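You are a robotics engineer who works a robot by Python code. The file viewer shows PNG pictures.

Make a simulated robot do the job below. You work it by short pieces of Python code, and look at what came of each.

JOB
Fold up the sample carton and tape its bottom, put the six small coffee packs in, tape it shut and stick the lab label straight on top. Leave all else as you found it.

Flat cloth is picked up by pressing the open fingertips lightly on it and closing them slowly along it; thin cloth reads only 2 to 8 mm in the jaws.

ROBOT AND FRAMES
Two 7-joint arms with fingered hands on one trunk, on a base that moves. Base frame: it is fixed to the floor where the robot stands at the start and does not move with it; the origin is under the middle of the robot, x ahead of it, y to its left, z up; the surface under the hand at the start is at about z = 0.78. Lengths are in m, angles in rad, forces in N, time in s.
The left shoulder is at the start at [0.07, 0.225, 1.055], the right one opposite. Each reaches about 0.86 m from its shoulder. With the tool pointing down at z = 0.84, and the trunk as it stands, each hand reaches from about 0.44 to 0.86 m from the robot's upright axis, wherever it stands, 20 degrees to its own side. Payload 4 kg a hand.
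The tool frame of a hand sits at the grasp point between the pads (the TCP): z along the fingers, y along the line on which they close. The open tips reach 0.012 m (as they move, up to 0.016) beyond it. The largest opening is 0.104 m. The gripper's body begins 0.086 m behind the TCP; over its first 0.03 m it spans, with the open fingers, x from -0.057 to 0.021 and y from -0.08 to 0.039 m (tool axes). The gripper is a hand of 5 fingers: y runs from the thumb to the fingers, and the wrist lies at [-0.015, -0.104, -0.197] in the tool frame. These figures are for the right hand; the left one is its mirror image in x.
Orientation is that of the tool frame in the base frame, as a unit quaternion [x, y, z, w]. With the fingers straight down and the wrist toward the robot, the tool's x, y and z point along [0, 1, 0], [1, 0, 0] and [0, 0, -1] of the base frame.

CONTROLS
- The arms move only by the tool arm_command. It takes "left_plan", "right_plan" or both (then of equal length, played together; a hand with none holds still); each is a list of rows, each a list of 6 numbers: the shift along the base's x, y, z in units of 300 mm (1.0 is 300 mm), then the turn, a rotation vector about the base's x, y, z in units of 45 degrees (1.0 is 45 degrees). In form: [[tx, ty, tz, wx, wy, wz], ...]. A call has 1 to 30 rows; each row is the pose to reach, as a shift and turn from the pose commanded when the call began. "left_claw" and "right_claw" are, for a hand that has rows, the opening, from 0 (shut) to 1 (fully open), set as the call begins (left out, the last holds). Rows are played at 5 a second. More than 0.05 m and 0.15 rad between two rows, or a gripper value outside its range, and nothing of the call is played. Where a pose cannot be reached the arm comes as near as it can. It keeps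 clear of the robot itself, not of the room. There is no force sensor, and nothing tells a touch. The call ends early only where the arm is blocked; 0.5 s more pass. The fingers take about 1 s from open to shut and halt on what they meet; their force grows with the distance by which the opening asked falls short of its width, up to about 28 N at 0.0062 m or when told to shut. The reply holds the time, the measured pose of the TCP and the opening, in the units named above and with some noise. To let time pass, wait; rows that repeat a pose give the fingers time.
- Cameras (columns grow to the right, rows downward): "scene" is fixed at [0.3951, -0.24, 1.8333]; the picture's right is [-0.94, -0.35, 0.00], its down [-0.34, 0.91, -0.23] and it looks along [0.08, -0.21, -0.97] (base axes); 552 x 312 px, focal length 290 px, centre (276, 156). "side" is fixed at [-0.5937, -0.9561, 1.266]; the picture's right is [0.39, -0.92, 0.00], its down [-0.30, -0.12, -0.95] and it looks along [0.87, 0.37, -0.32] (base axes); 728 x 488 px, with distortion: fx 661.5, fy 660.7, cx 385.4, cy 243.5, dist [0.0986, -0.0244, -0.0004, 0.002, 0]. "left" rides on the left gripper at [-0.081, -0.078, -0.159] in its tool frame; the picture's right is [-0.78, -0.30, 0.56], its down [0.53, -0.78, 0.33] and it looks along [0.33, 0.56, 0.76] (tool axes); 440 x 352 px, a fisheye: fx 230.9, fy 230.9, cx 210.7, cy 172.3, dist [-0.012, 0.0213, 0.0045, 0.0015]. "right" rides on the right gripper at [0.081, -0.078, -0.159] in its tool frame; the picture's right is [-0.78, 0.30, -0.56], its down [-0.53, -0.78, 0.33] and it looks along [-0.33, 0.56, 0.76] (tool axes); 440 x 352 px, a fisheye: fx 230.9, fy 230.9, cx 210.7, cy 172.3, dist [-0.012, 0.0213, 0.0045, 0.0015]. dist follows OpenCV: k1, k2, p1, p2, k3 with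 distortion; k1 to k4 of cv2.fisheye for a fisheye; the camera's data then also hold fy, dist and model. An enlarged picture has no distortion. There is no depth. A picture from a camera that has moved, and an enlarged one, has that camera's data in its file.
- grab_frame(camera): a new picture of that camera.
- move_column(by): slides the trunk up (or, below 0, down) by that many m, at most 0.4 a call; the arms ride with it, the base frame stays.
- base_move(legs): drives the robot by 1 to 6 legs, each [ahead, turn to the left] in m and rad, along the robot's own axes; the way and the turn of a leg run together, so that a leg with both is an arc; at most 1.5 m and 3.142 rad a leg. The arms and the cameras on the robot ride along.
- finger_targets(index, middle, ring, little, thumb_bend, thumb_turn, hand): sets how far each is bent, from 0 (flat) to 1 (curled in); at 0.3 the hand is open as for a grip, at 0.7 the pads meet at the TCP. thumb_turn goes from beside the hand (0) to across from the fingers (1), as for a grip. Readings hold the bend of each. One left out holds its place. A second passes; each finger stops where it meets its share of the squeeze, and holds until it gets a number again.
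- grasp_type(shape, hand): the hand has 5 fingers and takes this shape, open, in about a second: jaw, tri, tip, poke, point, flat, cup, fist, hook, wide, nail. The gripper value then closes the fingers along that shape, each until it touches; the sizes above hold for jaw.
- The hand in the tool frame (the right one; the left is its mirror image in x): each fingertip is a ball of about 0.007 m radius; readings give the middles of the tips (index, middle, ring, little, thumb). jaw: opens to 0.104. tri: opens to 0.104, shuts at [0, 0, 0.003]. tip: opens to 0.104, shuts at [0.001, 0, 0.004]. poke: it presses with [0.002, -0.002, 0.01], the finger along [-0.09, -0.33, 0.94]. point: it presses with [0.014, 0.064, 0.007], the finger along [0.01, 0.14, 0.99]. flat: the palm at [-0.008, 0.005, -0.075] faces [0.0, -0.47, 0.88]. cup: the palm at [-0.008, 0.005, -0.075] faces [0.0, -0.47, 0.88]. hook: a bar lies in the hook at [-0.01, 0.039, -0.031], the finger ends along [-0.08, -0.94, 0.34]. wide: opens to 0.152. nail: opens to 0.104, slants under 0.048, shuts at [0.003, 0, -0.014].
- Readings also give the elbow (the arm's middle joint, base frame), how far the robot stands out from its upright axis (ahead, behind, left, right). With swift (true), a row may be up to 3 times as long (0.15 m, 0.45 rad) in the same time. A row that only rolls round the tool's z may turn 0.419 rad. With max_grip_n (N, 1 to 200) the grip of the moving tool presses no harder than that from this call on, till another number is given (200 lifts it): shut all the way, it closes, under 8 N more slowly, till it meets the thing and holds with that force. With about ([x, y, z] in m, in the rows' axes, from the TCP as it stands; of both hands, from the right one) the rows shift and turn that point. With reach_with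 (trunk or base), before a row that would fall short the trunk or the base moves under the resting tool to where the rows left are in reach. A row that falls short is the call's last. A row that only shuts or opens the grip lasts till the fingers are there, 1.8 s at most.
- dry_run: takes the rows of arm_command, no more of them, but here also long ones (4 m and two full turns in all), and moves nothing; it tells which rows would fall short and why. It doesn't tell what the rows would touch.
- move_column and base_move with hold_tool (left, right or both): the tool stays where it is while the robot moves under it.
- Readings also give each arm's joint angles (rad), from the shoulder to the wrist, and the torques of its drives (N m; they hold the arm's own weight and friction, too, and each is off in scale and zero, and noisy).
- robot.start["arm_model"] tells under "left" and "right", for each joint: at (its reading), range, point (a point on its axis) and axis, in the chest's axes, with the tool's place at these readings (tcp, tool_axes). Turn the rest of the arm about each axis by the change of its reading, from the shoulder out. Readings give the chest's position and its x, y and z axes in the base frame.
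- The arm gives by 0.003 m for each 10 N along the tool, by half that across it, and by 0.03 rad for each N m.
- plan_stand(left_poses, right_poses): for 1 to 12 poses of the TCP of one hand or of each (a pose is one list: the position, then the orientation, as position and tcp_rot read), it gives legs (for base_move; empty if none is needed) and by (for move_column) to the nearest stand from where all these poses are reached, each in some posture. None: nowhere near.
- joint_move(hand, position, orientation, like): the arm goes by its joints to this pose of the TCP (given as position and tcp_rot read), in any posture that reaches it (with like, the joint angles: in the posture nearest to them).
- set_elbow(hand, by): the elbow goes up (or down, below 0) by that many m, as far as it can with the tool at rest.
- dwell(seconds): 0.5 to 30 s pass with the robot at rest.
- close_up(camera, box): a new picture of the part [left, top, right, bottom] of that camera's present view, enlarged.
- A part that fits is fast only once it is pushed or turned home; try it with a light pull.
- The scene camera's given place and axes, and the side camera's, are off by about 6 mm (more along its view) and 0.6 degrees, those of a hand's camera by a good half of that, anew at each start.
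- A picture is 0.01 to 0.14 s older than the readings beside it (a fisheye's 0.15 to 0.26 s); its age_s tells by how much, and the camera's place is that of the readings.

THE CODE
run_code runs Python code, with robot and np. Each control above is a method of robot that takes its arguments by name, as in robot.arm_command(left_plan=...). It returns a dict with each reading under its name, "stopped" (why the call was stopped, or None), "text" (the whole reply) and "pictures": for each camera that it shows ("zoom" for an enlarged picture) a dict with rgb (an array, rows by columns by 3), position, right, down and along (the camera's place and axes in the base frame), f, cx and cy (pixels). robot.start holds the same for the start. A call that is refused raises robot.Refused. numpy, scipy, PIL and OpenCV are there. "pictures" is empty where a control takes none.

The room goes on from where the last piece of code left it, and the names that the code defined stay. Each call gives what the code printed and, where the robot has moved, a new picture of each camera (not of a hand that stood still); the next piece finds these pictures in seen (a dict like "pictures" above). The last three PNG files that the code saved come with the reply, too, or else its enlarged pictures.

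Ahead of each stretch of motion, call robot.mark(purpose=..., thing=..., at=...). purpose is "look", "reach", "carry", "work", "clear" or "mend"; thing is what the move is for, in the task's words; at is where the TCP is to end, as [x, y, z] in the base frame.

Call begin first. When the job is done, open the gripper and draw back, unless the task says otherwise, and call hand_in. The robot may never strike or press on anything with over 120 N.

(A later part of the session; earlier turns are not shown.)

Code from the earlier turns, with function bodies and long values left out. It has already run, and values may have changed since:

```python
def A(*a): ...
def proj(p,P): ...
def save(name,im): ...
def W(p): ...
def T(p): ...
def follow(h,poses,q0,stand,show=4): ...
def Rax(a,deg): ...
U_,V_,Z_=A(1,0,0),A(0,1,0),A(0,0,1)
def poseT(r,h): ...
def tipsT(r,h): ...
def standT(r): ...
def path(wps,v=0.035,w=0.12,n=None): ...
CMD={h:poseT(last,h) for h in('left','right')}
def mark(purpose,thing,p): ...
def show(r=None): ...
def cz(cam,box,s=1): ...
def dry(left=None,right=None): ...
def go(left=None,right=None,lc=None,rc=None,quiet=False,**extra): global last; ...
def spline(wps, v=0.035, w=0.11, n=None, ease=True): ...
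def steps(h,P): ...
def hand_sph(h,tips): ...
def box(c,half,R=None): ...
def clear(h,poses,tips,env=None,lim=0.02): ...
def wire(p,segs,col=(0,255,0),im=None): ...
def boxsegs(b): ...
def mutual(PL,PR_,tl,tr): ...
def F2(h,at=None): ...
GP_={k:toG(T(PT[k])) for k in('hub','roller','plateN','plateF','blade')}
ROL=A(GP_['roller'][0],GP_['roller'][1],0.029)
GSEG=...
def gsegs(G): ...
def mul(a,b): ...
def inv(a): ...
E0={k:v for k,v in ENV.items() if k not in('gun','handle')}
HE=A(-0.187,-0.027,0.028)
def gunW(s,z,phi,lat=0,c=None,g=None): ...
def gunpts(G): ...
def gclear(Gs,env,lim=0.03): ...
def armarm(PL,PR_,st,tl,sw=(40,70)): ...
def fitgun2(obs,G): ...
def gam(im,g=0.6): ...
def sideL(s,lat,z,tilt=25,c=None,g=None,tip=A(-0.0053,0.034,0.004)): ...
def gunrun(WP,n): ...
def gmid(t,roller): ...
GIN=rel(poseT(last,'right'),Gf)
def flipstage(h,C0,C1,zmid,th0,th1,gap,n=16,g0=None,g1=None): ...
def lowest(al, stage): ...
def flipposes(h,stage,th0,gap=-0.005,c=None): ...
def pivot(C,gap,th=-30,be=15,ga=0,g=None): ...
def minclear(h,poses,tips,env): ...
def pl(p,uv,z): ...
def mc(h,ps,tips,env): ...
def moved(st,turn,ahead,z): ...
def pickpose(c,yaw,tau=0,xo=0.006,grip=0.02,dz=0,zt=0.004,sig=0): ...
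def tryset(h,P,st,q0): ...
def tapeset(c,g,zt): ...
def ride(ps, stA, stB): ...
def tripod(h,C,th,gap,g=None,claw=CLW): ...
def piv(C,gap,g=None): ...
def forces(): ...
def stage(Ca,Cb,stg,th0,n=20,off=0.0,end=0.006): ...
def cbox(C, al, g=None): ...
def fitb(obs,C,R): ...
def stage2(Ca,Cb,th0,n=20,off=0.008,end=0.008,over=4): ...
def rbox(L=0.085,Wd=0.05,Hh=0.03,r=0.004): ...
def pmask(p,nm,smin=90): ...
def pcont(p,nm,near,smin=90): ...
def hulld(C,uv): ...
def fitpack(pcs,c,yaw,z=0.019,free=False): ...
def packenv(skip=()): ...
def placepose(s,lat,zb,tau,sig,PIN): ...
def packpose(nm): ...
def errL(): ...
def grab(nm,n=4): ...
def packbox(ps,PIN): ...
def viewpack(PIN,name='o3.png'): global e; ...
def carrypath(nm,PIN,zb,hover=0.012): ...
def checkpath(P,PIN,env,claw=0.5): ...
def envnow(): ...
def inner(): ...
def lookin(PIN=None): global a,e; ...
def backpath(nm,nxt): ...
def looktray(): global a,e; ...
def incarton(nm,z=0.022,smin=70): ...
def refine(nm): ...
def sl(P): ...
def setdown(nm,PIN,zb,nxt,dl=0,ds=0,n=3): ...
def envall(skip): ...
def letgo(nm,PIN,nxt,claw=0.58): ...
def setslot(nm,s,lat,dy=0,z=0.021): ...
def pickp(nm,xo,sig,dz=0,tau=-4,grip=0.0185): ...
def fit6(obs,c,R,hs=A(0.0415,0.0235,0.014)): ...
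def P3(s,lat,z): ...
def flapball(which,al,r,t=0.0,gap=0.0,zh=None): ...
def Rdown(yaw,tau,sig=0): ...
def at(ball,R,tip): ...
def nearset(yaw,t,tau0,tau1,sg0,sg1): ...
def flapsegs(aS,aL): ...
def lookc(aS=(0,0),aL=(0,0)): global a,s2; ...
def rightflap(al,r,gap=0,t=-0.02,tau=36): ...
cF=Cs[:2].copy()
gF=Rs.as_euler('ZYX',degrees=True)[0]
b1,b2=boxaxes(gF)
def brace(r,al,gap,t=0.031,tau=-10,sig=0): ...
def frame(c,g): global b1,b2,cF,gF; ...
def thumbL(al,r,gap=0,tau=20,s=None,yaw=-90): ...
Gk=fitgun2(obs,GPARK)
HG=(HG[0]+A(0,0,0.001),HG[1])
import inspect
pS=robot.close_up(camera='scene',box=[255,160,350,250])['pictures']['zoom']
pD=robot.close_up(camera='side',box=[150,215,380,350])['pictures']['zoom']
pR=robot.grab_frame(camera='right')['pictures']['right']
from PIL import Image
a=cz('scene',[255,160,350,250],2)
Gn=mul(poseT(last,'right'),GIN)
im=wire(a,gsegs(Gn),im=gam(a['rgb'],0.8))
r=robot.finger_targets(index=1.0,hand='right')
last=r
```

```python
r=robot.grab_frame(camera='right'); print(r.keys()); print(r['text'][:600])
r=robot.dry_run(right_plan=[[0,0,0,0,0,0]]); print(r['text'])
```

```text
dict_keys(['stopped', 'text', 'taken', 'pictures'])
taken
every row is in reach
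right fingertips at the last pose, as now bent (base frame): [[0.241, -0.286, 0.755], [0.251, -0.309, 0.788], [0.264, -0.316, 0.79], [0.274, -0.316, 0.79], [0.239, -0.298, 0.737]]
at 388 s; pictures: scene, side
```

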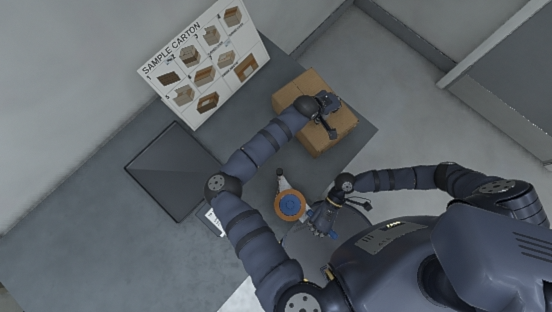

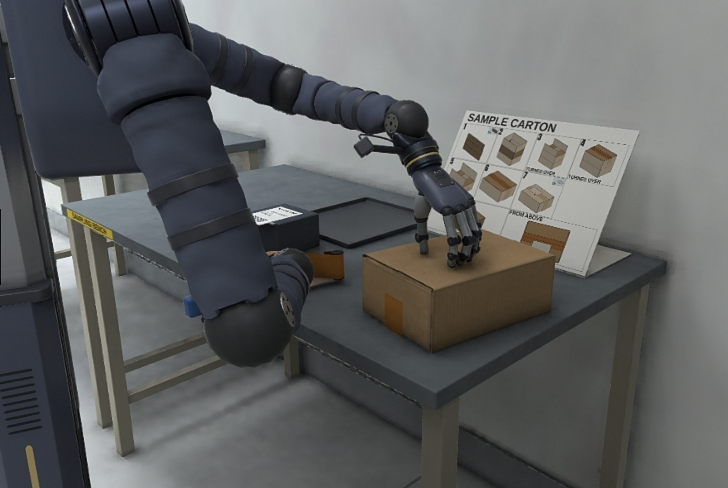

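```python
P=T(np.array([[0.241, -0.286, 0.755], [0.251, -0.309, 0.788], [0.264, -0.316, 0.79], [0.274, -0.316, 0.79], [0.239, -0.298, 0.737]]))
print(CMD['right'][1].inv().apply(P-CMD['right'][0]).round(4))
p=robot.close_up(camera='right',box=[150,150,300,280])['pictures']['zoom']; save('a.png',gam(p['rgb'],0.6))
```

```text
[[ 0.0053 -0.0121 -0.0079]
 [-0.0099 -0.0172 -0.0462]
 [-0.0239 -0.021  -0.0495]
 [-0.0337 -0.0198 -0.0483]
 [ 0.0063 -0.0309  0.003 ]]
at 388 s; pictures: a.png
```

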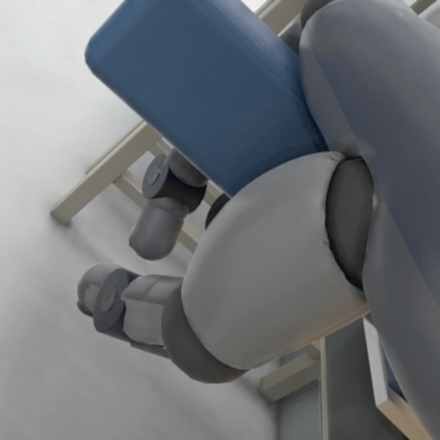

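```python
r=robot.finger_targets(thumb_bend=0.33,hand='right'); print(r['right_bend'],r['time'])
r=robot.finger_targets(index=1.0,hand='right'); last=r; print(r['right_bend'],r['right_fingertips'],r['time'])
if r['right_bend'][0]>0.88:
    r=robot.finger_targets(thumb_bend=0.85,hand='right'); last=r; print(r['right_bend'],r['right_fingertips'],r['time'])
p=robot.close_up(camera='right',box=[150,130,310,280])['pictures']['zoom']; save('a.png',gam(p['rgb'],0.6))
```

```text
[0.78, 0.94, 0.93, 0.9, 0.34, 0.98] 388.5
[0.78, 0.94, 0.93, 0.9, 0.34, 0.98] [[0.0047, -0.0091, -0.0106], [-0.0101, -0.0168, -0.0462], [-0.024, -0.02, -0.0501], [-0.0337, -0.0198, -0.0488], [-0.0007, -0.0556, 0.0031]] 389.5
at 390 s; pictures: scene, right, side, a.png
```

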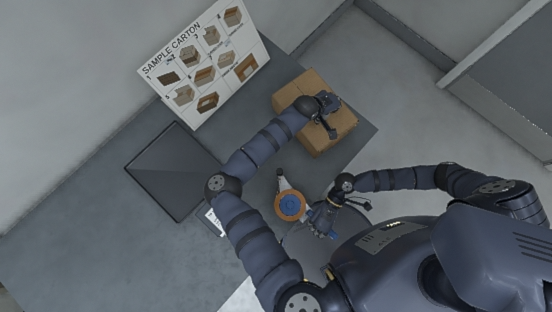

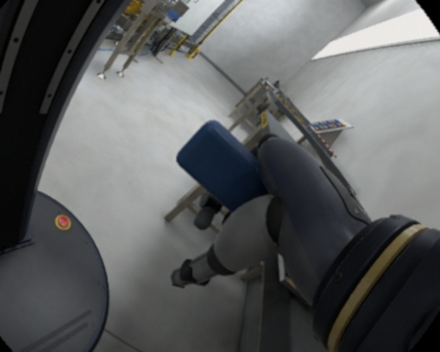

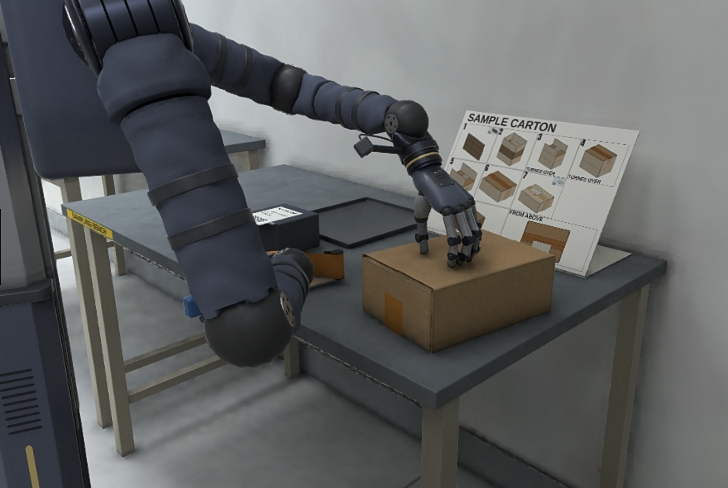

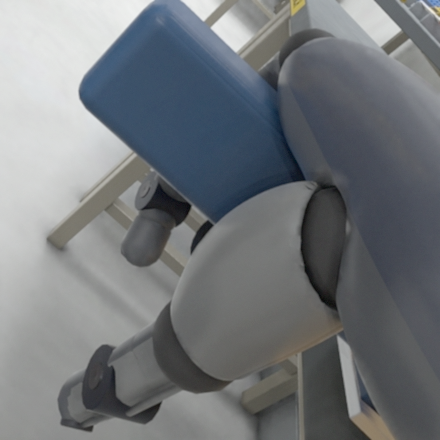

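```python
p0=CMD['right']
p1=(p0[0]+A(0,0,0.015),p0[1])
mark('carry','tape gun',p1[0])
go(right=path([p0,p1],n=3),max_grip_n=200,quiet=True); print(last['right_bend'],last['right_shape'])
r=robot.finger_targets(index=1.0,middle=1.0,ring=1.0,little=1.0,hand='right'); last=r; print(r['right_bend'],r['right_fingertips'],r['time'])
a=cz('scene',[255,160,350,250],2); Gn=mul(poseT(last,'right'),GIN)
save('b.png',wire(a,gsegs(Gn),im=gam(a['rgb'],0.8)))
p=robot.close_up(camera='right',box=[150,100,330,280])['pictures']['zoom']; save('a.png',gam(p['rgb'],0.6))
show()
```

```text
[0.78, 0.94, 0.93, 0.9, 0.33, 0.99] fingers
[0.81, 0.94, 0.93, 0.9, 0.33, 1.0] [[0.0029, -0.0111, -0.0157], [-0.0089, -0.0149, -0.0468], [-0.0228, -0.0188, -0.049], [-0.0345, -0.019, -0.0473], [-0.0016, -0.0558, 0.0029]] 391.9
t 391.9 stopped None stand [-0.254  0.431 -0.382  0.467]
left p [0.1706 0.1466 0.1171] dp [-1.3 -3.   7. ] dR [-0.3 -0.  -0. ] w 0.0579 jaw [0.48, 0.47, 0.46, 0.47, 0.48, 1.0] 
   q [1.171, 0.248, -1.506, 1.489, 1.251, -0.855, -0.108] tau [12.78, 2.4, 4.09, 1.42, -0.25, -0.03, -0.13] elbow [0.2  0.56 0.34]
right p [-0.0805  0.4473 -0.0113] dp [ 1.7 -1.   0.3] dR [ 0.   0.2 -0.1] w 0.0342 fingers [0.81, 0.94, 0.93, 0.9, 0.33, 1.0] 
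   q [0.232, 0.435, -1.232, 1.808, -1.719, 0.977, 1.735] tau [4.49, -3.3, 4.04, 8.79, 1.08, -0.37, -0.51] elbow [-0.25  0.05  0.17]
at 392 s; pictures: scene, right, side, b.png, a.png
```

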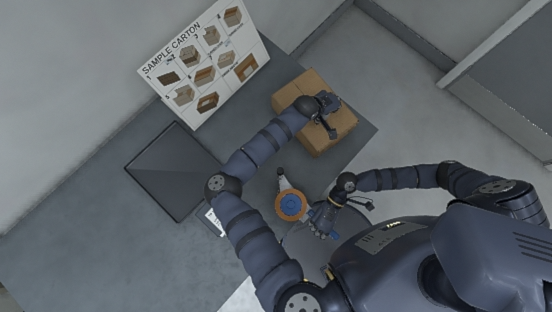

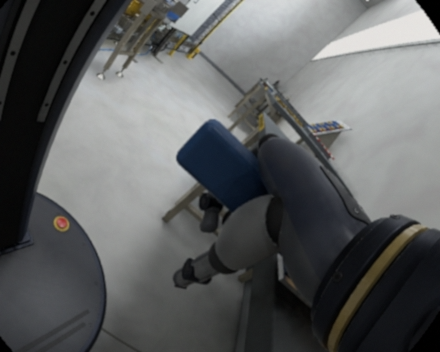

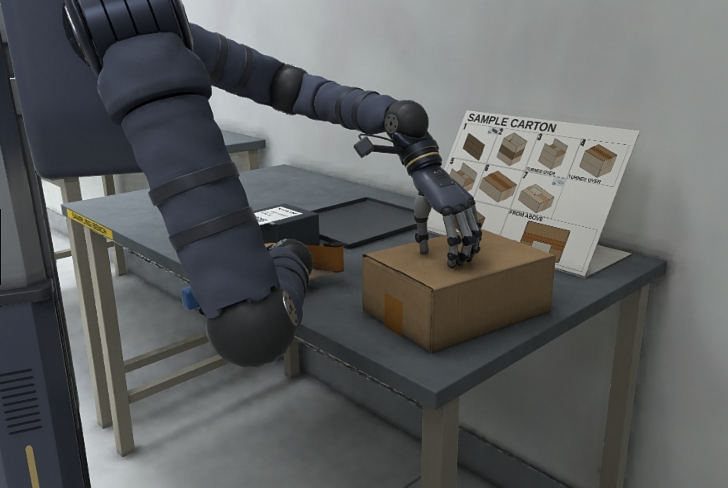

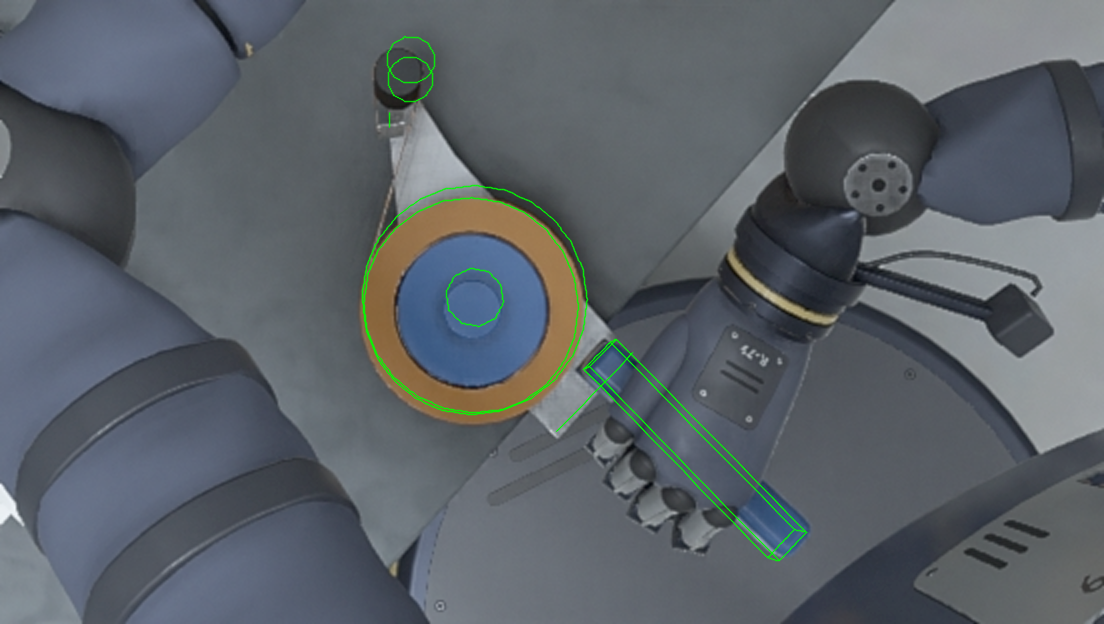

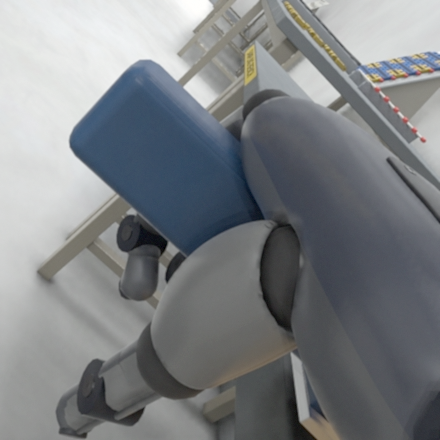

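```python
r=robot.finger_targets(index=1.0,hand='right'); last=r; print(r['right_bend'],r['right_fingertips'],r['time'])
p=robot.close_up(camera='right',box=[150,100,330,280])['pictures']['zoom']; save('a.png',gam(p['rgb'],0.6))
a=cz('scene',[300,200,345,245],2); save('b.png',gam(a['rgb'],0.7))
```

```text
[0.82, 0.94, 0.92, 0.9, 0.33, 1.0] [[0.004, -0.0134, -0.0199], [-0.0092, -0.016, -0.0457], [-0.0228, -0.0188, -0.049], [-0.0345, -0.019, -0.0473], [-0.0037, -0.0562, 0.002]] 392.8
at 393 s; pictures: scene, side, a.png, b.png
```

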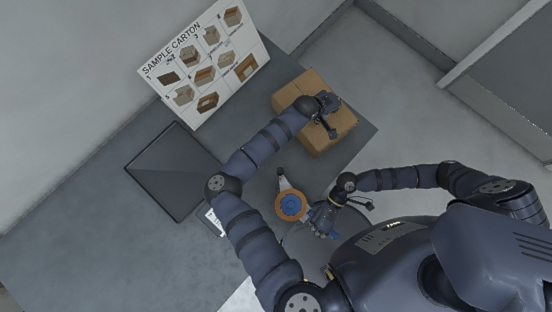

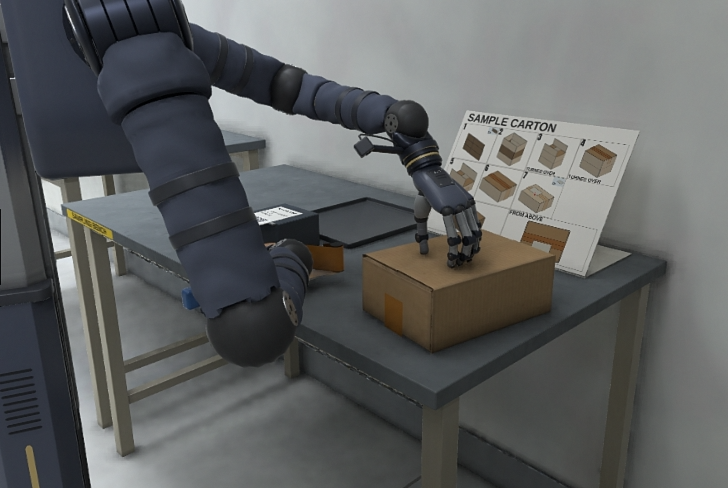

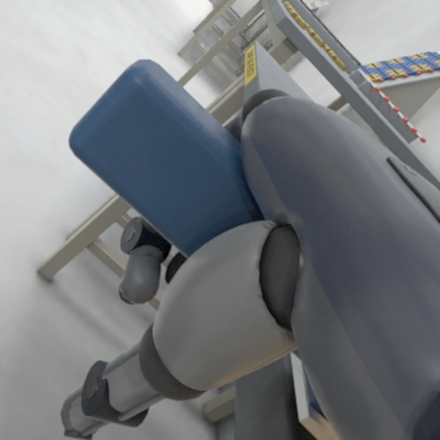

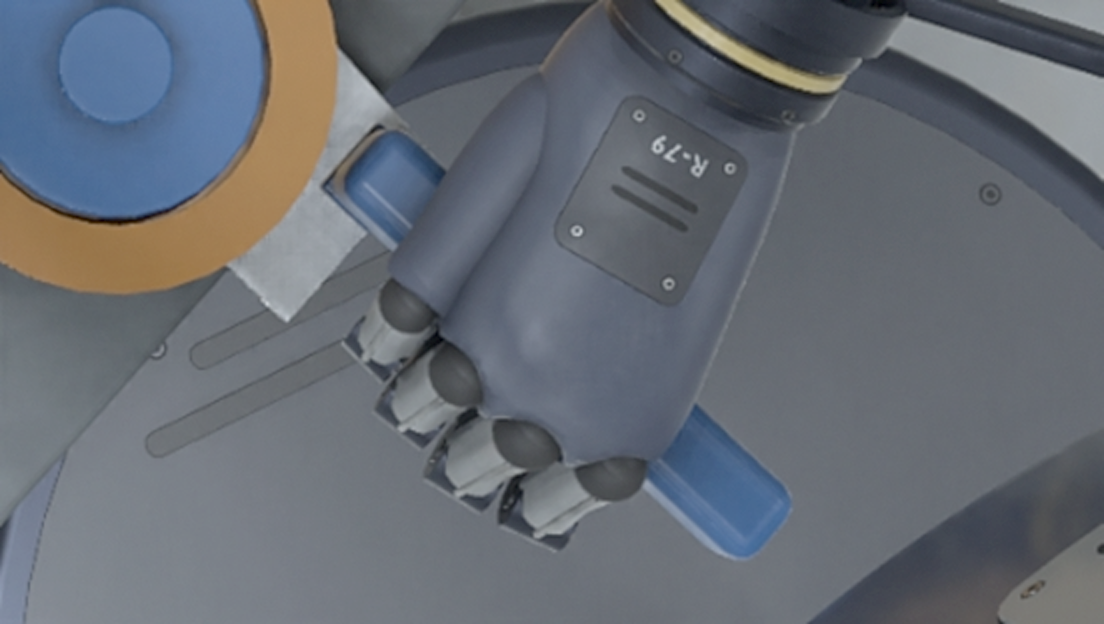

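```python
r=robot.finger_targets(thumb_bend=0.85,hand='right'); last=r; print(r['right_bend'],r['right_fingertips'],r['time'])
p=robot.close_up(camera='right',box=[150,100,330,280])['pictures']['zoom']; save('a.png',gam(p['rgb'],0.6))
a=cz('scene',[255,160,350,250],2); Gn=mul(poseT(last,'right'),GIN)
save('b.png',gam(a['rgb'],0.8))
s2=cz('side',[170,225,360,330],1); save('c.png',wire(s2,gsegs(Gn),im=gam(s2['rgb'],0.7)))
```

```text
[0.81, 0.93, 0.92, 0.9, 0.4, 1.0] [[0.0042, -0.0097, -0.0186], [-0.0101, -0.0141, -0.0462], [-0.0227, -0.0183, -0.0476], [-0.0345, -0.0172, -0.0471], [0.0016, -0.0115, 0.0038]] 394.1
at 394 s; pictures: scene, right, side, a.png, b.png, c.png
```

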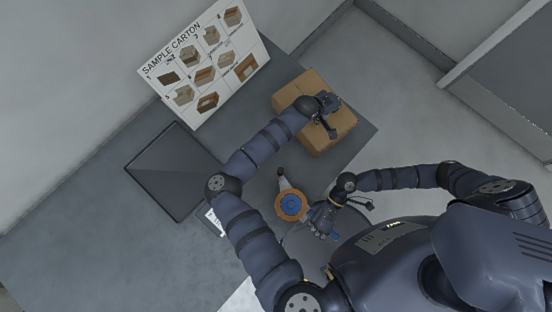

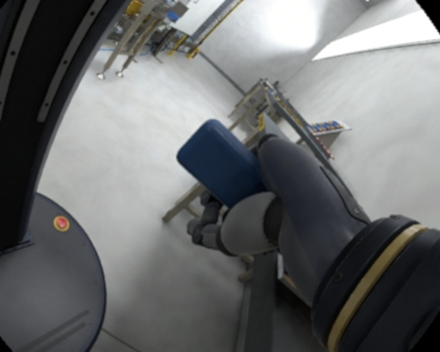

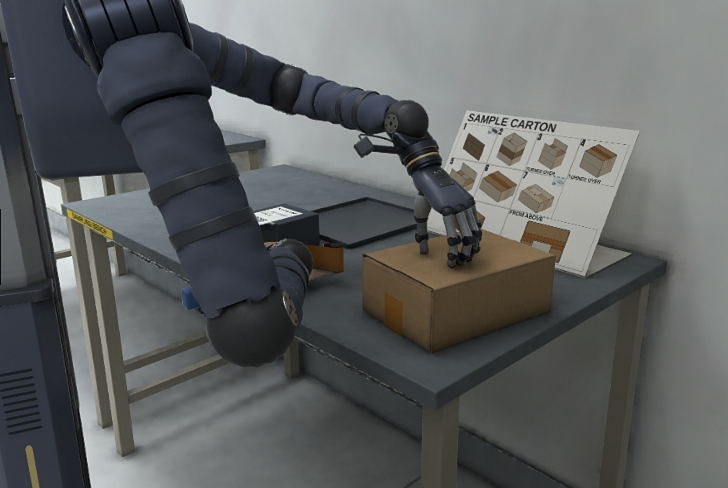

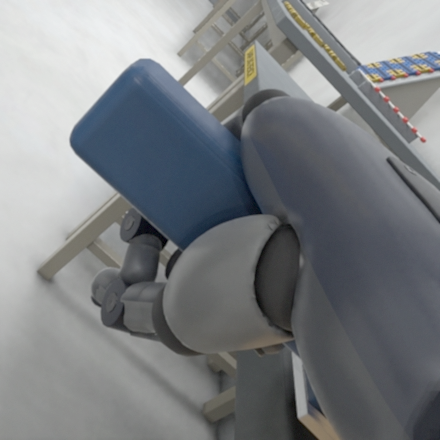

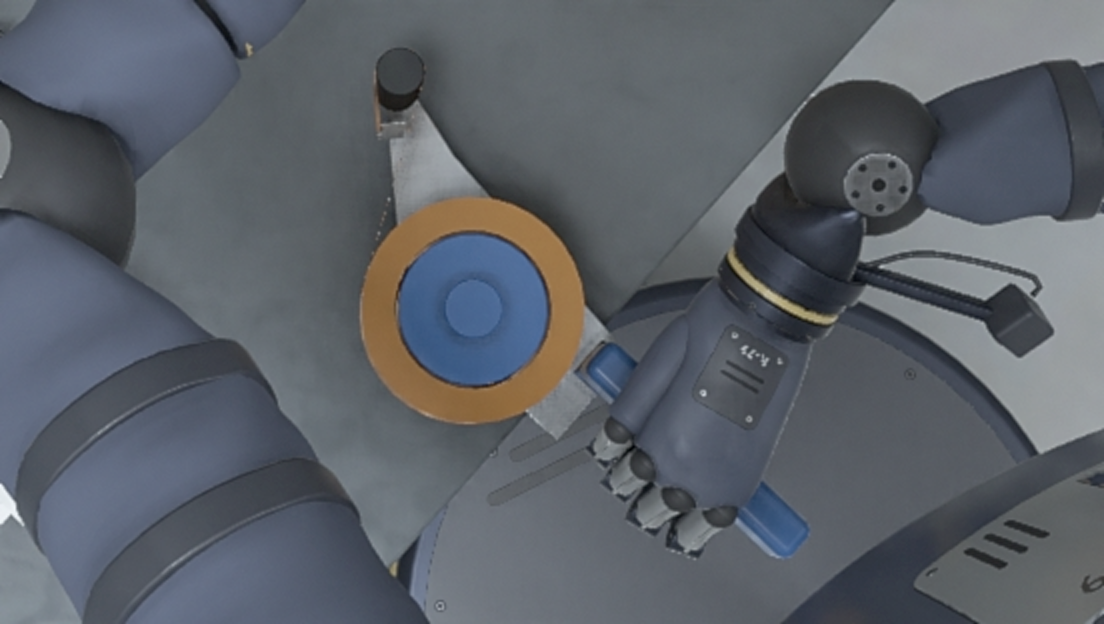

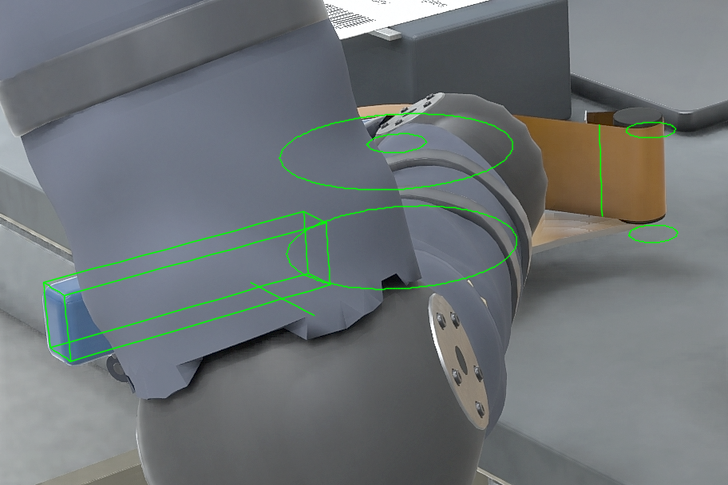

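```python
obs=[(a,(473,308),GP_['hub']),(a,(400,70),GP_['roller']),(a,(556,438),GP_['plateF']),
     (s2,(637,116),GP_['roller']),(s2,(641.5,214),A(0.1053,-0.0597,0.0035)),(s2,(55,325),A(-0.188,-0.027,0.028)),(a,(795,541),A(-0.188,-0.027,0.036))]
G1=fitgun2(obs,Gn)
save('b.png',wire(a,gsegs(G1),im=gam(a['rgb'],0.8))); save('c.png',wire(s2,gsegs(G1),im=gam(s2['rgb'],0.7)))
GINold=GIN; GIN=mul(inv(poseT(last,'right')),G1); print(GIN[0],GIN[1].as_matrix().round(3))
```

```text
shift mm [-1.1  0.2  0.7] rot deg [ 1.  -1.2  2.2] res mm [-0.  -0.2 -0.2  0.3  0.3  0.4  0.8 -0.1  0.1 -0.   1.   0.2  0.1  1.4]
[-0.1352 -0.017  -0.0347] [[-0.97  -0.24  -0.035]
 [-0.231  0.871  0.433]
 [-0.074  0.428 -0.901]]
at 394 s; pictures: b.png, c.png
```

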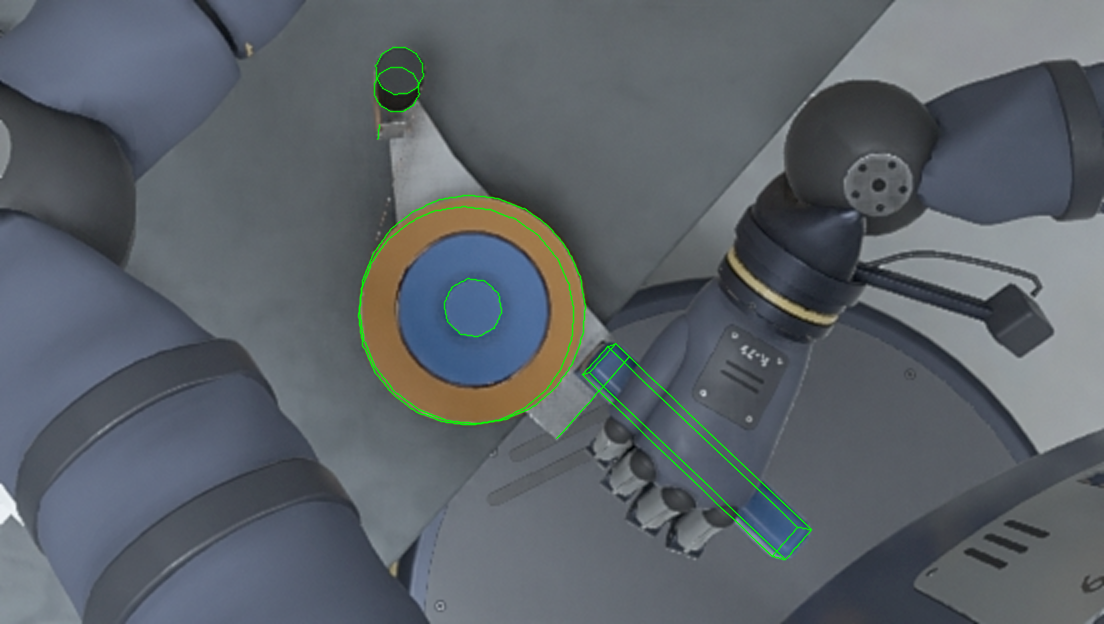

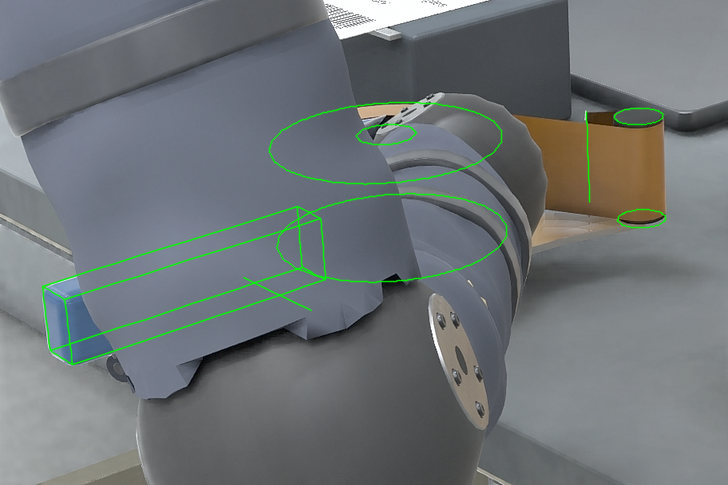

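```python
c2,g2,H=cF.copy(),gF,0.107
frame(cF,gF)
s2=cz('side',[350,225,570,360],2); a=cz('scene',[262,58,372,168],2)
def topsegs(H=H):
    P=[P3(sx*0.132,sy*0.0915,z) for z in(0,H) for sx,sy in((1,1),(1,-1),(-1,-1),(-1,1))]
    S=[(P[i],P[(i+1)%4]) for i in range(4)]+[(P[4+i],P[4+(i+1)%4]) for i in range(4)]+[(P[i],P[i+4]) for i in range(4)]+[(P3(0.132,0,H),P3(-0.132,0,H))]
    return S
save('a.png',gam(s2['rgb'],0.7)); save('b.png',wire(s2,topsegs(),im=gam(s2['rgb'],0.7))); save('c.png',wire(a,topsegs(),im=gam(a['rgb'],0.7)))
print(tipsT(last,'left') if True else 0); print(F2('left'))
```

```text
[[0.1596 0.1116 0.113 ]
 [0.1766 0.1085 0.1146]
 [0.1932 0.1044 0.1167]
 [0.207  0.1009 0.1293]
 [0.1756 0.1807 0.1141]]
(array([ 0.9,  0.5, -7.3]), array([0.7, 1.8, 3. ]))
at 394 s; pictures: a.png, b.png, c.png
```

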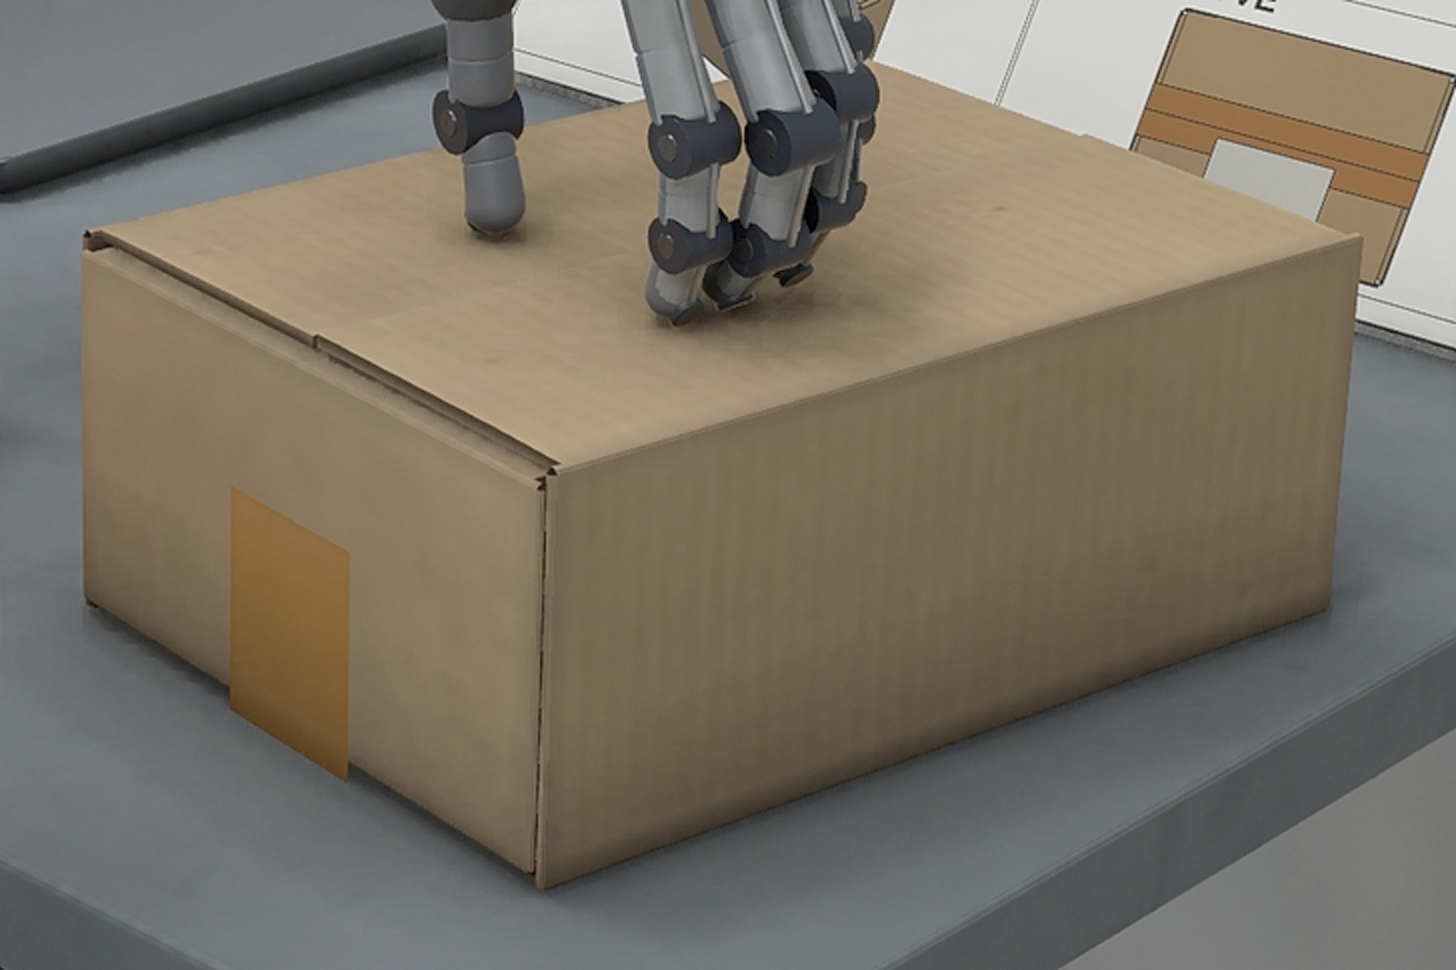

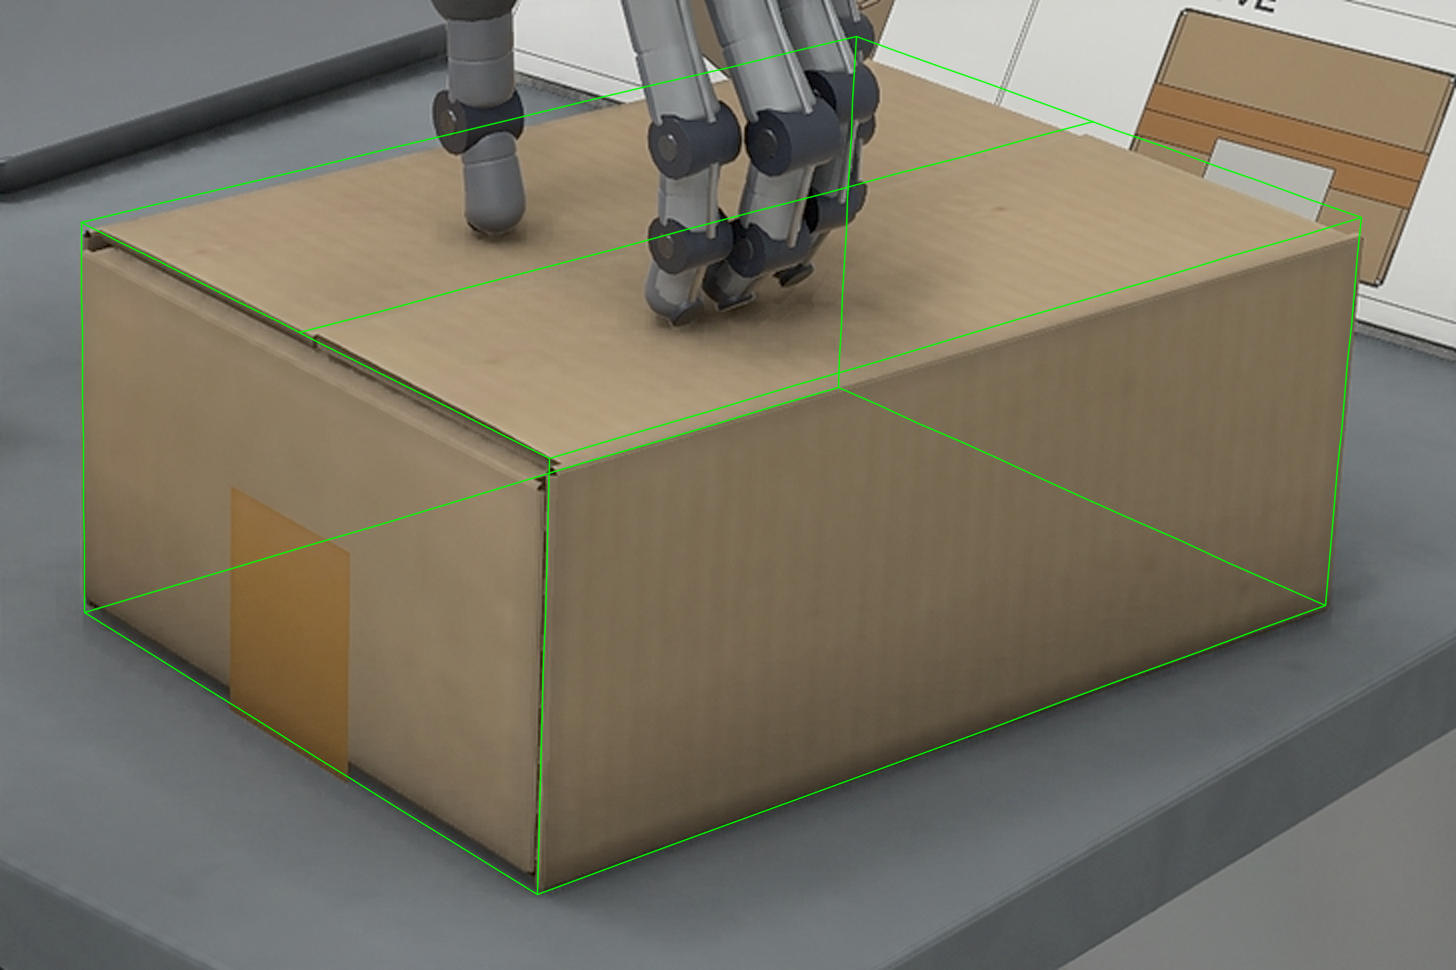

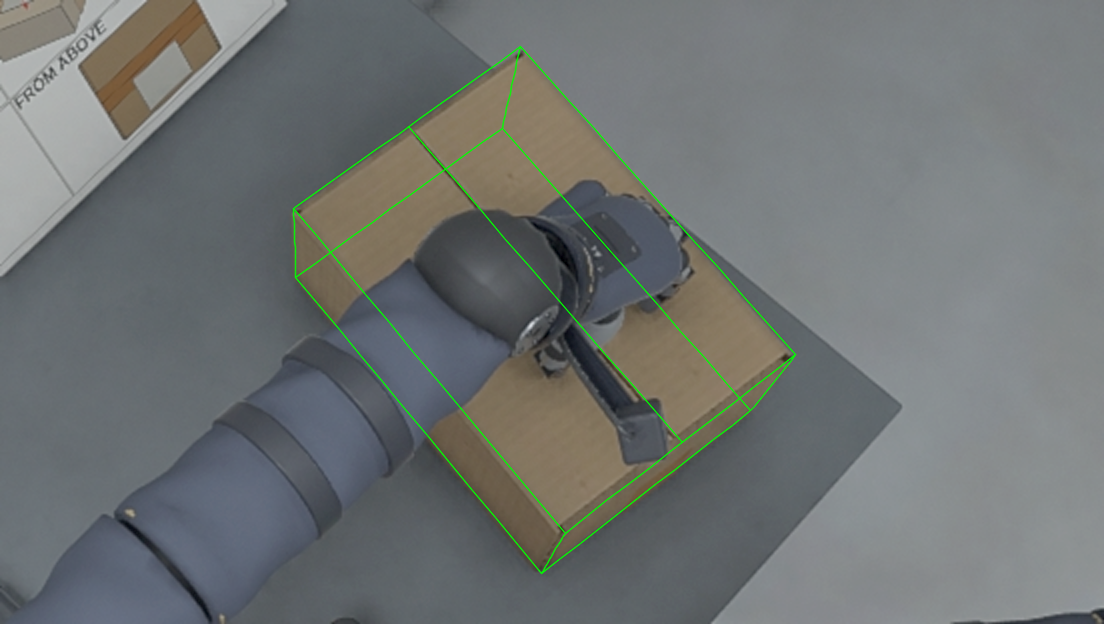

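```python
H=0.104
def gunX(rol,phi,roll=90,yaw=0):
    G=gunW(0,0,phi); R=Rax(Z_,yaw)*G[1]*Rax(A(1,0,0),-(90-roll)); return (A(*rol)-R.apply(ROL),R)
Gn=mul(CMD['right'],GIN); print('roller now',Gn[0]+Gn[1].apply(ROL),(gunX((0,0,0),0,0,9)[1]*Gn[1].inv()).as_rotvec())
st=standT(last); TRt=np.array(last['right_fingertips']); TLt=np.array(last['left_fingertips'])
hd=Rax(Z_,np.degrees(st[2])); ax=A(st[0],st[1],0)
EB={'column':box(ax+Z_*0.3,[0.085,0.085,0.9],hd),'chest':box(ax+Z_*(st[3]-0.02)+hd.apply([0.02,0,0]),[0.13,0.17,0.15],hd)}
EC={'carton':box(A(c2[0],c2[1],H/2),[0.0915,0.132,H/2],Rax(Z_,g2))}
print(EC['carton'], b1,b2)
def gun_left(Gs,PL,tl):
    CL,RL,tag=hand_sph('left',tl); best=(9,)
    for i,g in enumerate(Gs):
        a_=PL[min(i,len(PL)-1)]; d=np.linalg.norm((a_[0]+a_[1].apply(CL))[:,None]-gunpts(g)[None],axis=2)-RL[:,None]
        if d.min()<best[0]: best=(round(float(d.min()),3),i,tag[np.unravel_index(d.argmin(),d.shape)[0]])
    print('gun to left hand',best)
a=cz('scene',[240,130,480,312],1); S=[]
for k,b in EB.items(): print(k,b)
save('a.png',wire(a,boxsegs(EB['chest']),im=gam(a['rgb'],0.7)) if 'boxsegs' in globals() and len(inspect.signature(boxsegs).parameters)==1 else a['rgb'])
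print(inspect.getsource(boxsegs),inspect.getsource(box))
```

```text
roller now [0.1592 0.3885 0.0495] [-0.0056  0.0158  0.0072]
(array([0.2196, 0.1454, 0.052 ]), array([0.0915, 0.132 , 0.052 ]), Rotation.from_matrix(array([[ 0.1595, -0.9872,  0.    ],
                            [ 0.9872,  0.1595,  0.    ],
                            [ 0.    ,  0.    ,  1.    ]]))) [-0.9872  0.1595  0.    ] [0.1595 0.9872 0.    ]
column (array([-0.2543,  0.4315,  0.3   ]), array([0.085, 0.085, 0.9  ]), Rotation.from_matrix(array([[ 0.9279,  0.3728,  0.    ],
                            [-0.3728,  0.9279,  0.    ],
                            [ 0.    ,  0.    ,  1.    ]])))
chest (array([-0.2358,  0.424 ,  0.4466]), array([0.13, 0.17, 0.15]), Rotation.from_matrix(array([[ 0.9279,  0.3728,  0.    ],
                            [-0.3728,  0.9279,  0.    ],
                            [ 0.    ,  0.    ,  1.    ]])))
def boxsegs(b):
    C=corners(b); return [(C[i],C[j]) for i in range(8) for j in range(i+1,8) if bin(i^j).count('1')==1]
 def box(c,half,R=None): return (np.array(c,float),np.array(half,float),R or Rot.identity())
at 394 s; pictures: a.png
```

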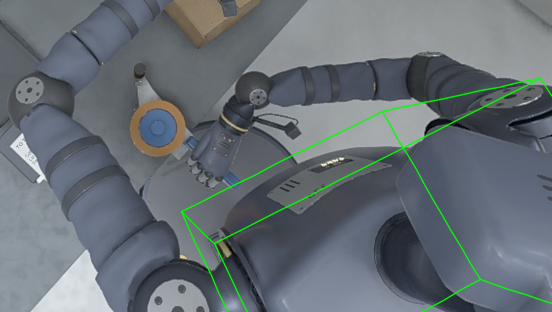

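```python
SF=-0.132-0.012; SN=0.132+0.012; ZR=H+0.012
def gun_path(GW,n):
    # spline on roller position
    wp=[(g[0]+g[1].apply(ROL),g[1]) for g in GW]; P=spline(wp,n=n); return [(p-R.apply(ROL),R) for p,R in P]
def toHand(Gs): return [mul(g,inv(GIN)) for g in Gs]
GW=[Gn,gunX((0.14,0.335,0.125),0,15),gunX((0.105,0.23,0.16),3,40),gunX((0.10,0.07,0.16),15,75),gunX((0.21,0.0,0.16),45,90),gunX((0.345,0.055,0.15),85,90),gunW(SF-0.028,0.10,100),gunW(SF-0.02,0.035,102)]
Gs=gun_path(GW,40); PR=toHand(Gs); PL=[CMD['left']]
print(steps('right',PR))
EE={**E0,**EC,**EB}; EE.pop('table',None)
gclear(Gs,EE); gun_left(Gs,PL,TLt); mutual(PL,PR,TLt,TRt); armarm(PL,PR,st,TLt); clear('right',PR,TRt,EE,0.03)
q,w_,out=follow('right',PR,last['right_joint angles'],st,show=4)
dry(right=PR)
```

```text
(np.float64(0.0466), 0.097)
gun clearance {'column': (0.0248, 4), 'carton': (0.0202, 39)}
gun to left hand (0.026, 12, 'cam')
hand to hand (0.052, 39)
left hand to right forearm (0.029, 39, 40)
right clearance {}
right 0 err 0.0000 [ 0.22  0.46 -1.22  1.86 -1.69  0.96  1.74] mrg 0.65 elbow [-0.25  0.05  0.17] wrist [-0.04  0.27  0.13]
right 4 err 0.0000 [ 0.15  0.59 -1.13  2.05 -1.5   0.85  1.68] mrg 0.46 elbow [-0.29  0.02  0.19] wrist [-0.07  0.24  0.17]
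right 8 err 0.0000 [ 0.    0.78 -0.93  2.11 -0.98  0.97  1.26] mrg 0.40 elbow [-0.34 -0.01  0.22] wrist [-0.1   0.16  0.17]
right 12 err 0.0000 [-0.1   0.91 -0.76  2.   -0.48  1.29  0.98] mrg 0.51 elbow [-0.37 -0.03  0.25] wrist [-0.11  0.09  0.14]
right 16 err 0.0000 [-0.12  1.   -0.68  1.84 -0.04  1.63  0.96] mrg 0.38 elbow [-0.38 -0.05  0.28] wrist [-0.12  0.01  0.12]
right 20 err 0.0000 [-0.03  1.05 -0.6   1.84  0.37  1.47  1.22] mrg 0.54 elbow [-0.37 -0.07  0.29] wrist [-0.09 -0.03  0.17]
right 24 err 0.0000 [ 0.3   0.92 -0.63  1.77  0.57  0.94  1.48] mrg 0.74 elbow [-0.3  -0.07  0.27] wrist [ 0.01 -0.04  0.23]
right 28 err 0.0000 [ 0.72  0.75 -0.84  1.58  0.61  0.46  1.68] mrg 0.93 elbow [-0.19 -0.07  0.29] wrist [ 0.12 -0.02  0.3 ]
right 32 err 0.0000 [ 1.1   0.51 -1.16  1.2   0.68  0.24  1.88] mrg 0.91 elbow [-0.08 -0.04  0.34] wrist [0.23 0.01 0.33]
right 36 err 0.0000 [ 1.27  0.21 -1.51  0.71  0.77  0.32  2.11] mrg 0.61 elbow [-0.    0.04  0.37] wrist [0.3  0.06 0.3 ]
right 39 err 0.0000 [ 1.21  0.12 -1.59  0.52  0.76  0.44  2.16] mrg 0.49 elbow [0.01 0.06 0.35] wrist [0.3  0.06 0.24]
every row is in reach
right fingertips at the last pose, as now bent (base frame): [[0.652, -0.761, 1.044], [0.627, -0.773, 1.031], [0.623, -0.77, 1.017], [0.624, -0.772, 1.007], [0.67, -0.748, 1.042]]
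at 394 s; pictures: scene, side
```

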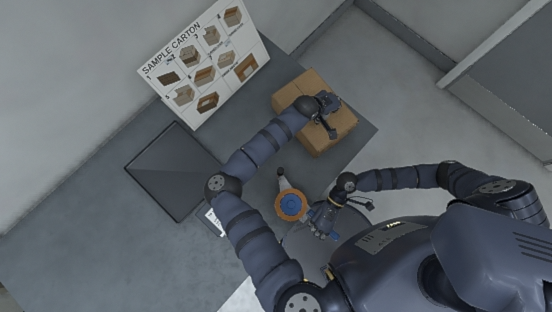

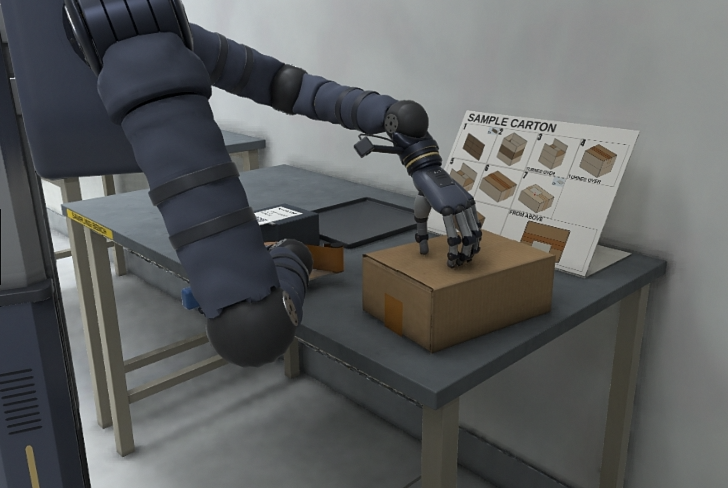

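```python
GW=[Gn,gunX((0.14,0.335,0.125),0,15),gunX((0.098,0.225,0.155),3,40),gunX((0.095,0.07,0.155),15,75),gunX((0.21,0.0,0.16),45,90),gunX((0.345,0.055,0.15),85,90),gunW(SF-0.028,0.10,100),gunW(SF-0.02,0.035,102)]
Gs=gun_path(GW,40); PR=toHand(Gs); print(steps('right',PR)); gclear(Gs,EE); gun_left(Gs,PL,TLt)
q,w_,out=follow('right',PR,last['right_joint angles'],st,show=0)
WA=[(SF-0.02,0.035,102),(SF,0.024,102),(SF,0.095,100),(SF+0.008,0.112,98),(SF+0.03,ZR,95),(-0.06,ZR,82)]
PA=gunrun(WA,20); GA=[mul(p,GIN) for p in PA]
gun_left(GA,PL,TLt); mutual(PL,PA,TLt,TRt); armarm(PL,PA,st,TLt,sw=(30,50,70)); gclear(GA,E0)
q,w_,out=follow('right',PA,q,st,show=4)
CL,RL,tg=hand_sph('left',TLt)
for k in (1,2,5,10,19):
    pts=out[k][2]; P=np.linspace(pts[5],pts[3],12); d=np.linalg.norm((PL[0][0]+PL[0][1].apply(CL))[:,None]-P[None],axis=2)-RL[:,None]-0.047; print(k,round(d.min(),3),tg[np.unravel_index(d.argmin(),d.shape)[0]])
LS=sideL(0.035,0.060,H+0.007)
WB=[(-0.06,ZR,82),(0.0,ZR,60),(0.07,ZR,35),(0.125,ZR,23),(SN,H,22),(SN,0.05,22),(SN+0.007,0.05,64)]
PB=gunrun(WB,30); GB=[mul(p,GIN) for p in PB]
gun_left(GB,[LS],TLt); mutual([LS],PB,TLt,TRt); armarm([LS],PB,st,TLt); gclear(GB,{**E0,**EB}); clear('right',PB,TRt,{**E0,**EB,**EC},0.04)
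q,w_,out=follow('right',PB,q,st,show=3)
qq,w_,out=follow('left',[LS],last['left_joint angles'],st,show=1)
```

```text
(np.float64(0.048), 0.097)
gun clearance {'column': (0.0224, 8), 'carton': (0.0202, 39)}
gun to left hand (0.034, 12, 'cam')
gun to left hand (0.041, 19, 'palm')
hand to hand (0.035, 2)
left hand to right forearm (0.017, 2, 30)
gun clearance {'table': (0.015, 2)}
right 0 err 0.0000 [ 1.2   0.15 -1.56  0.58  0.77  0.42  2.11] mrg 0.55 elbow [-0.    0.05  0.35] wrist [0.29 0.06 0.24]
right 4 err 0.0000 [ 1.16  0.25 -1.47  0.79  0.83  0.33  1.96] mrg 0.65 elbow [-0.02  0.03  0.34] wrist [0.28 0.06 0.25]
right 8 err 0.0000 [ 1.19  0.32 -1.4   0.94  0.89  0.23  1.86] mrg 0.72 elbow [-0.03  0.01  0.35] wrist [0.27 0.06 0.29]
right 12 err 0.0000 [ 1.02  0.42 -1.1   1.24  0.92  0.07  1.58] mrg 0.82 elbow [-0.07 -0.01  0.31] wrist [0.23 0.07 0.32]
right 16 err 0.0000 [ 0.73  0.47 -0.82  1.56  0.85  0.04  1.38] mrg 0.87 elbow [-0.13 -0.01  0.25] wrist [0.16 0.08 0.3 ]
right 19 err 0.0000 [ 0.6   0.51 -0.75  1.69  0.82  0.09  1.31] mrg 0.82 elbow [-0.16 -0.01  0.23] wrist [0.13 0.08 0.29]
1 0.035 palm
2 0.032 palm
5 0.044 palm
10 0.076 palm
19 0.047 palm
gun to left hand (0.024, 4, 'f2')
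hand to hand (0.132, 1)
left hand to right forearm (0.143, 0, 40)
gun clearance {}
right clearance {}
right 0 err 0.0000 [ 0.55  0.53 -0.74  1.74  0.8   0.14  1.29] mrg 0.77 elbow [-0.18 -0.01  0.23] wrist [0.11 0.09 0.28]
right 3 err 0.0000 [ 0.39  0.61 -0.73  1.89  0.74  0.35  1.21] mrg 0.63 elbow [-0.23 -0.01  0.22] wrist [0.06 0.09 0.25]
right 6 err 0.0000 [ 0.22  0.71 -0.76  1.98  0.61  0.66  1.14] mrg 0.54 elbow [-0.28 -0.02  0.22] wrist [0.   0.1  0.21]
right 9 err 0.0000 [ 0.05  0.77 -0.81  1.98  0.43  1.05  1.04] mrg 0.54 elbow [-0.33 -0.02  0.22] wrist [-0.06  0.11  0.16]
right 12 err 0.0000 [-0.08  0.79 -0.84  1.91  0.24  1.38  0.93] mrg 0.60 elbow [-0.36 -0.01  0.22] wrist [-0.11  0.12  0.11]
right 15 err 0.0000 [-0.17  0.79 -0.88  1.84  0.09  1.6   0.82] mrg 0.40 elbow [-0.38 -0.    0.23] wrist [-0.15  0.13  0.07]
right 18 err 0.0000 [-0.15  0.71 -0.91  1.65  0.05  1.72  0.81] mrg 0.29 elbow [-0.37  0.02  0.21] wrist [-0.15  0.13  0.02]
right 21 err 0.0000 [-0.18  0.79 -0.89  1.81  0.2   1.49  0.9 ] mrg 0.52 elbow [-0.39  0.    0.22] wrist [-0.16  0.13  0.06]
right 24 err 0.0000 [-0.19  0.87 -0.86  1.99  0.38  1.2   0.95] mrg 0.52 elbow [-0.39 -0.02  0.24] wrist [-0.15  0.13  0.11]
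right 27 err 0.0000 [-0.16  0.9  -0.82  2.11  0.55  0.95  0.97] mrg 0.41 elbow [-0.39 -0.03  0.25] wrist [-0.14  0.13  0.15]
right 29 err 0.0000 [-0.14  0.91 -0.79  2.15  0.65  0.82  0.97] mrg 0.36 elbow [-0.38 -0.03  0.25] wrist [-0.13  0.12  0.17]
left 0 err 0.0002 [ 0.91  0.66 -1.37  1.63  1.85 -0.47 -0.94] mrg 0.88 elbow [0.17 0.71 0.3 ] wrist [0.25 0.41 0.23]
at 394 s; pictures: none, as the robot has not moved
```

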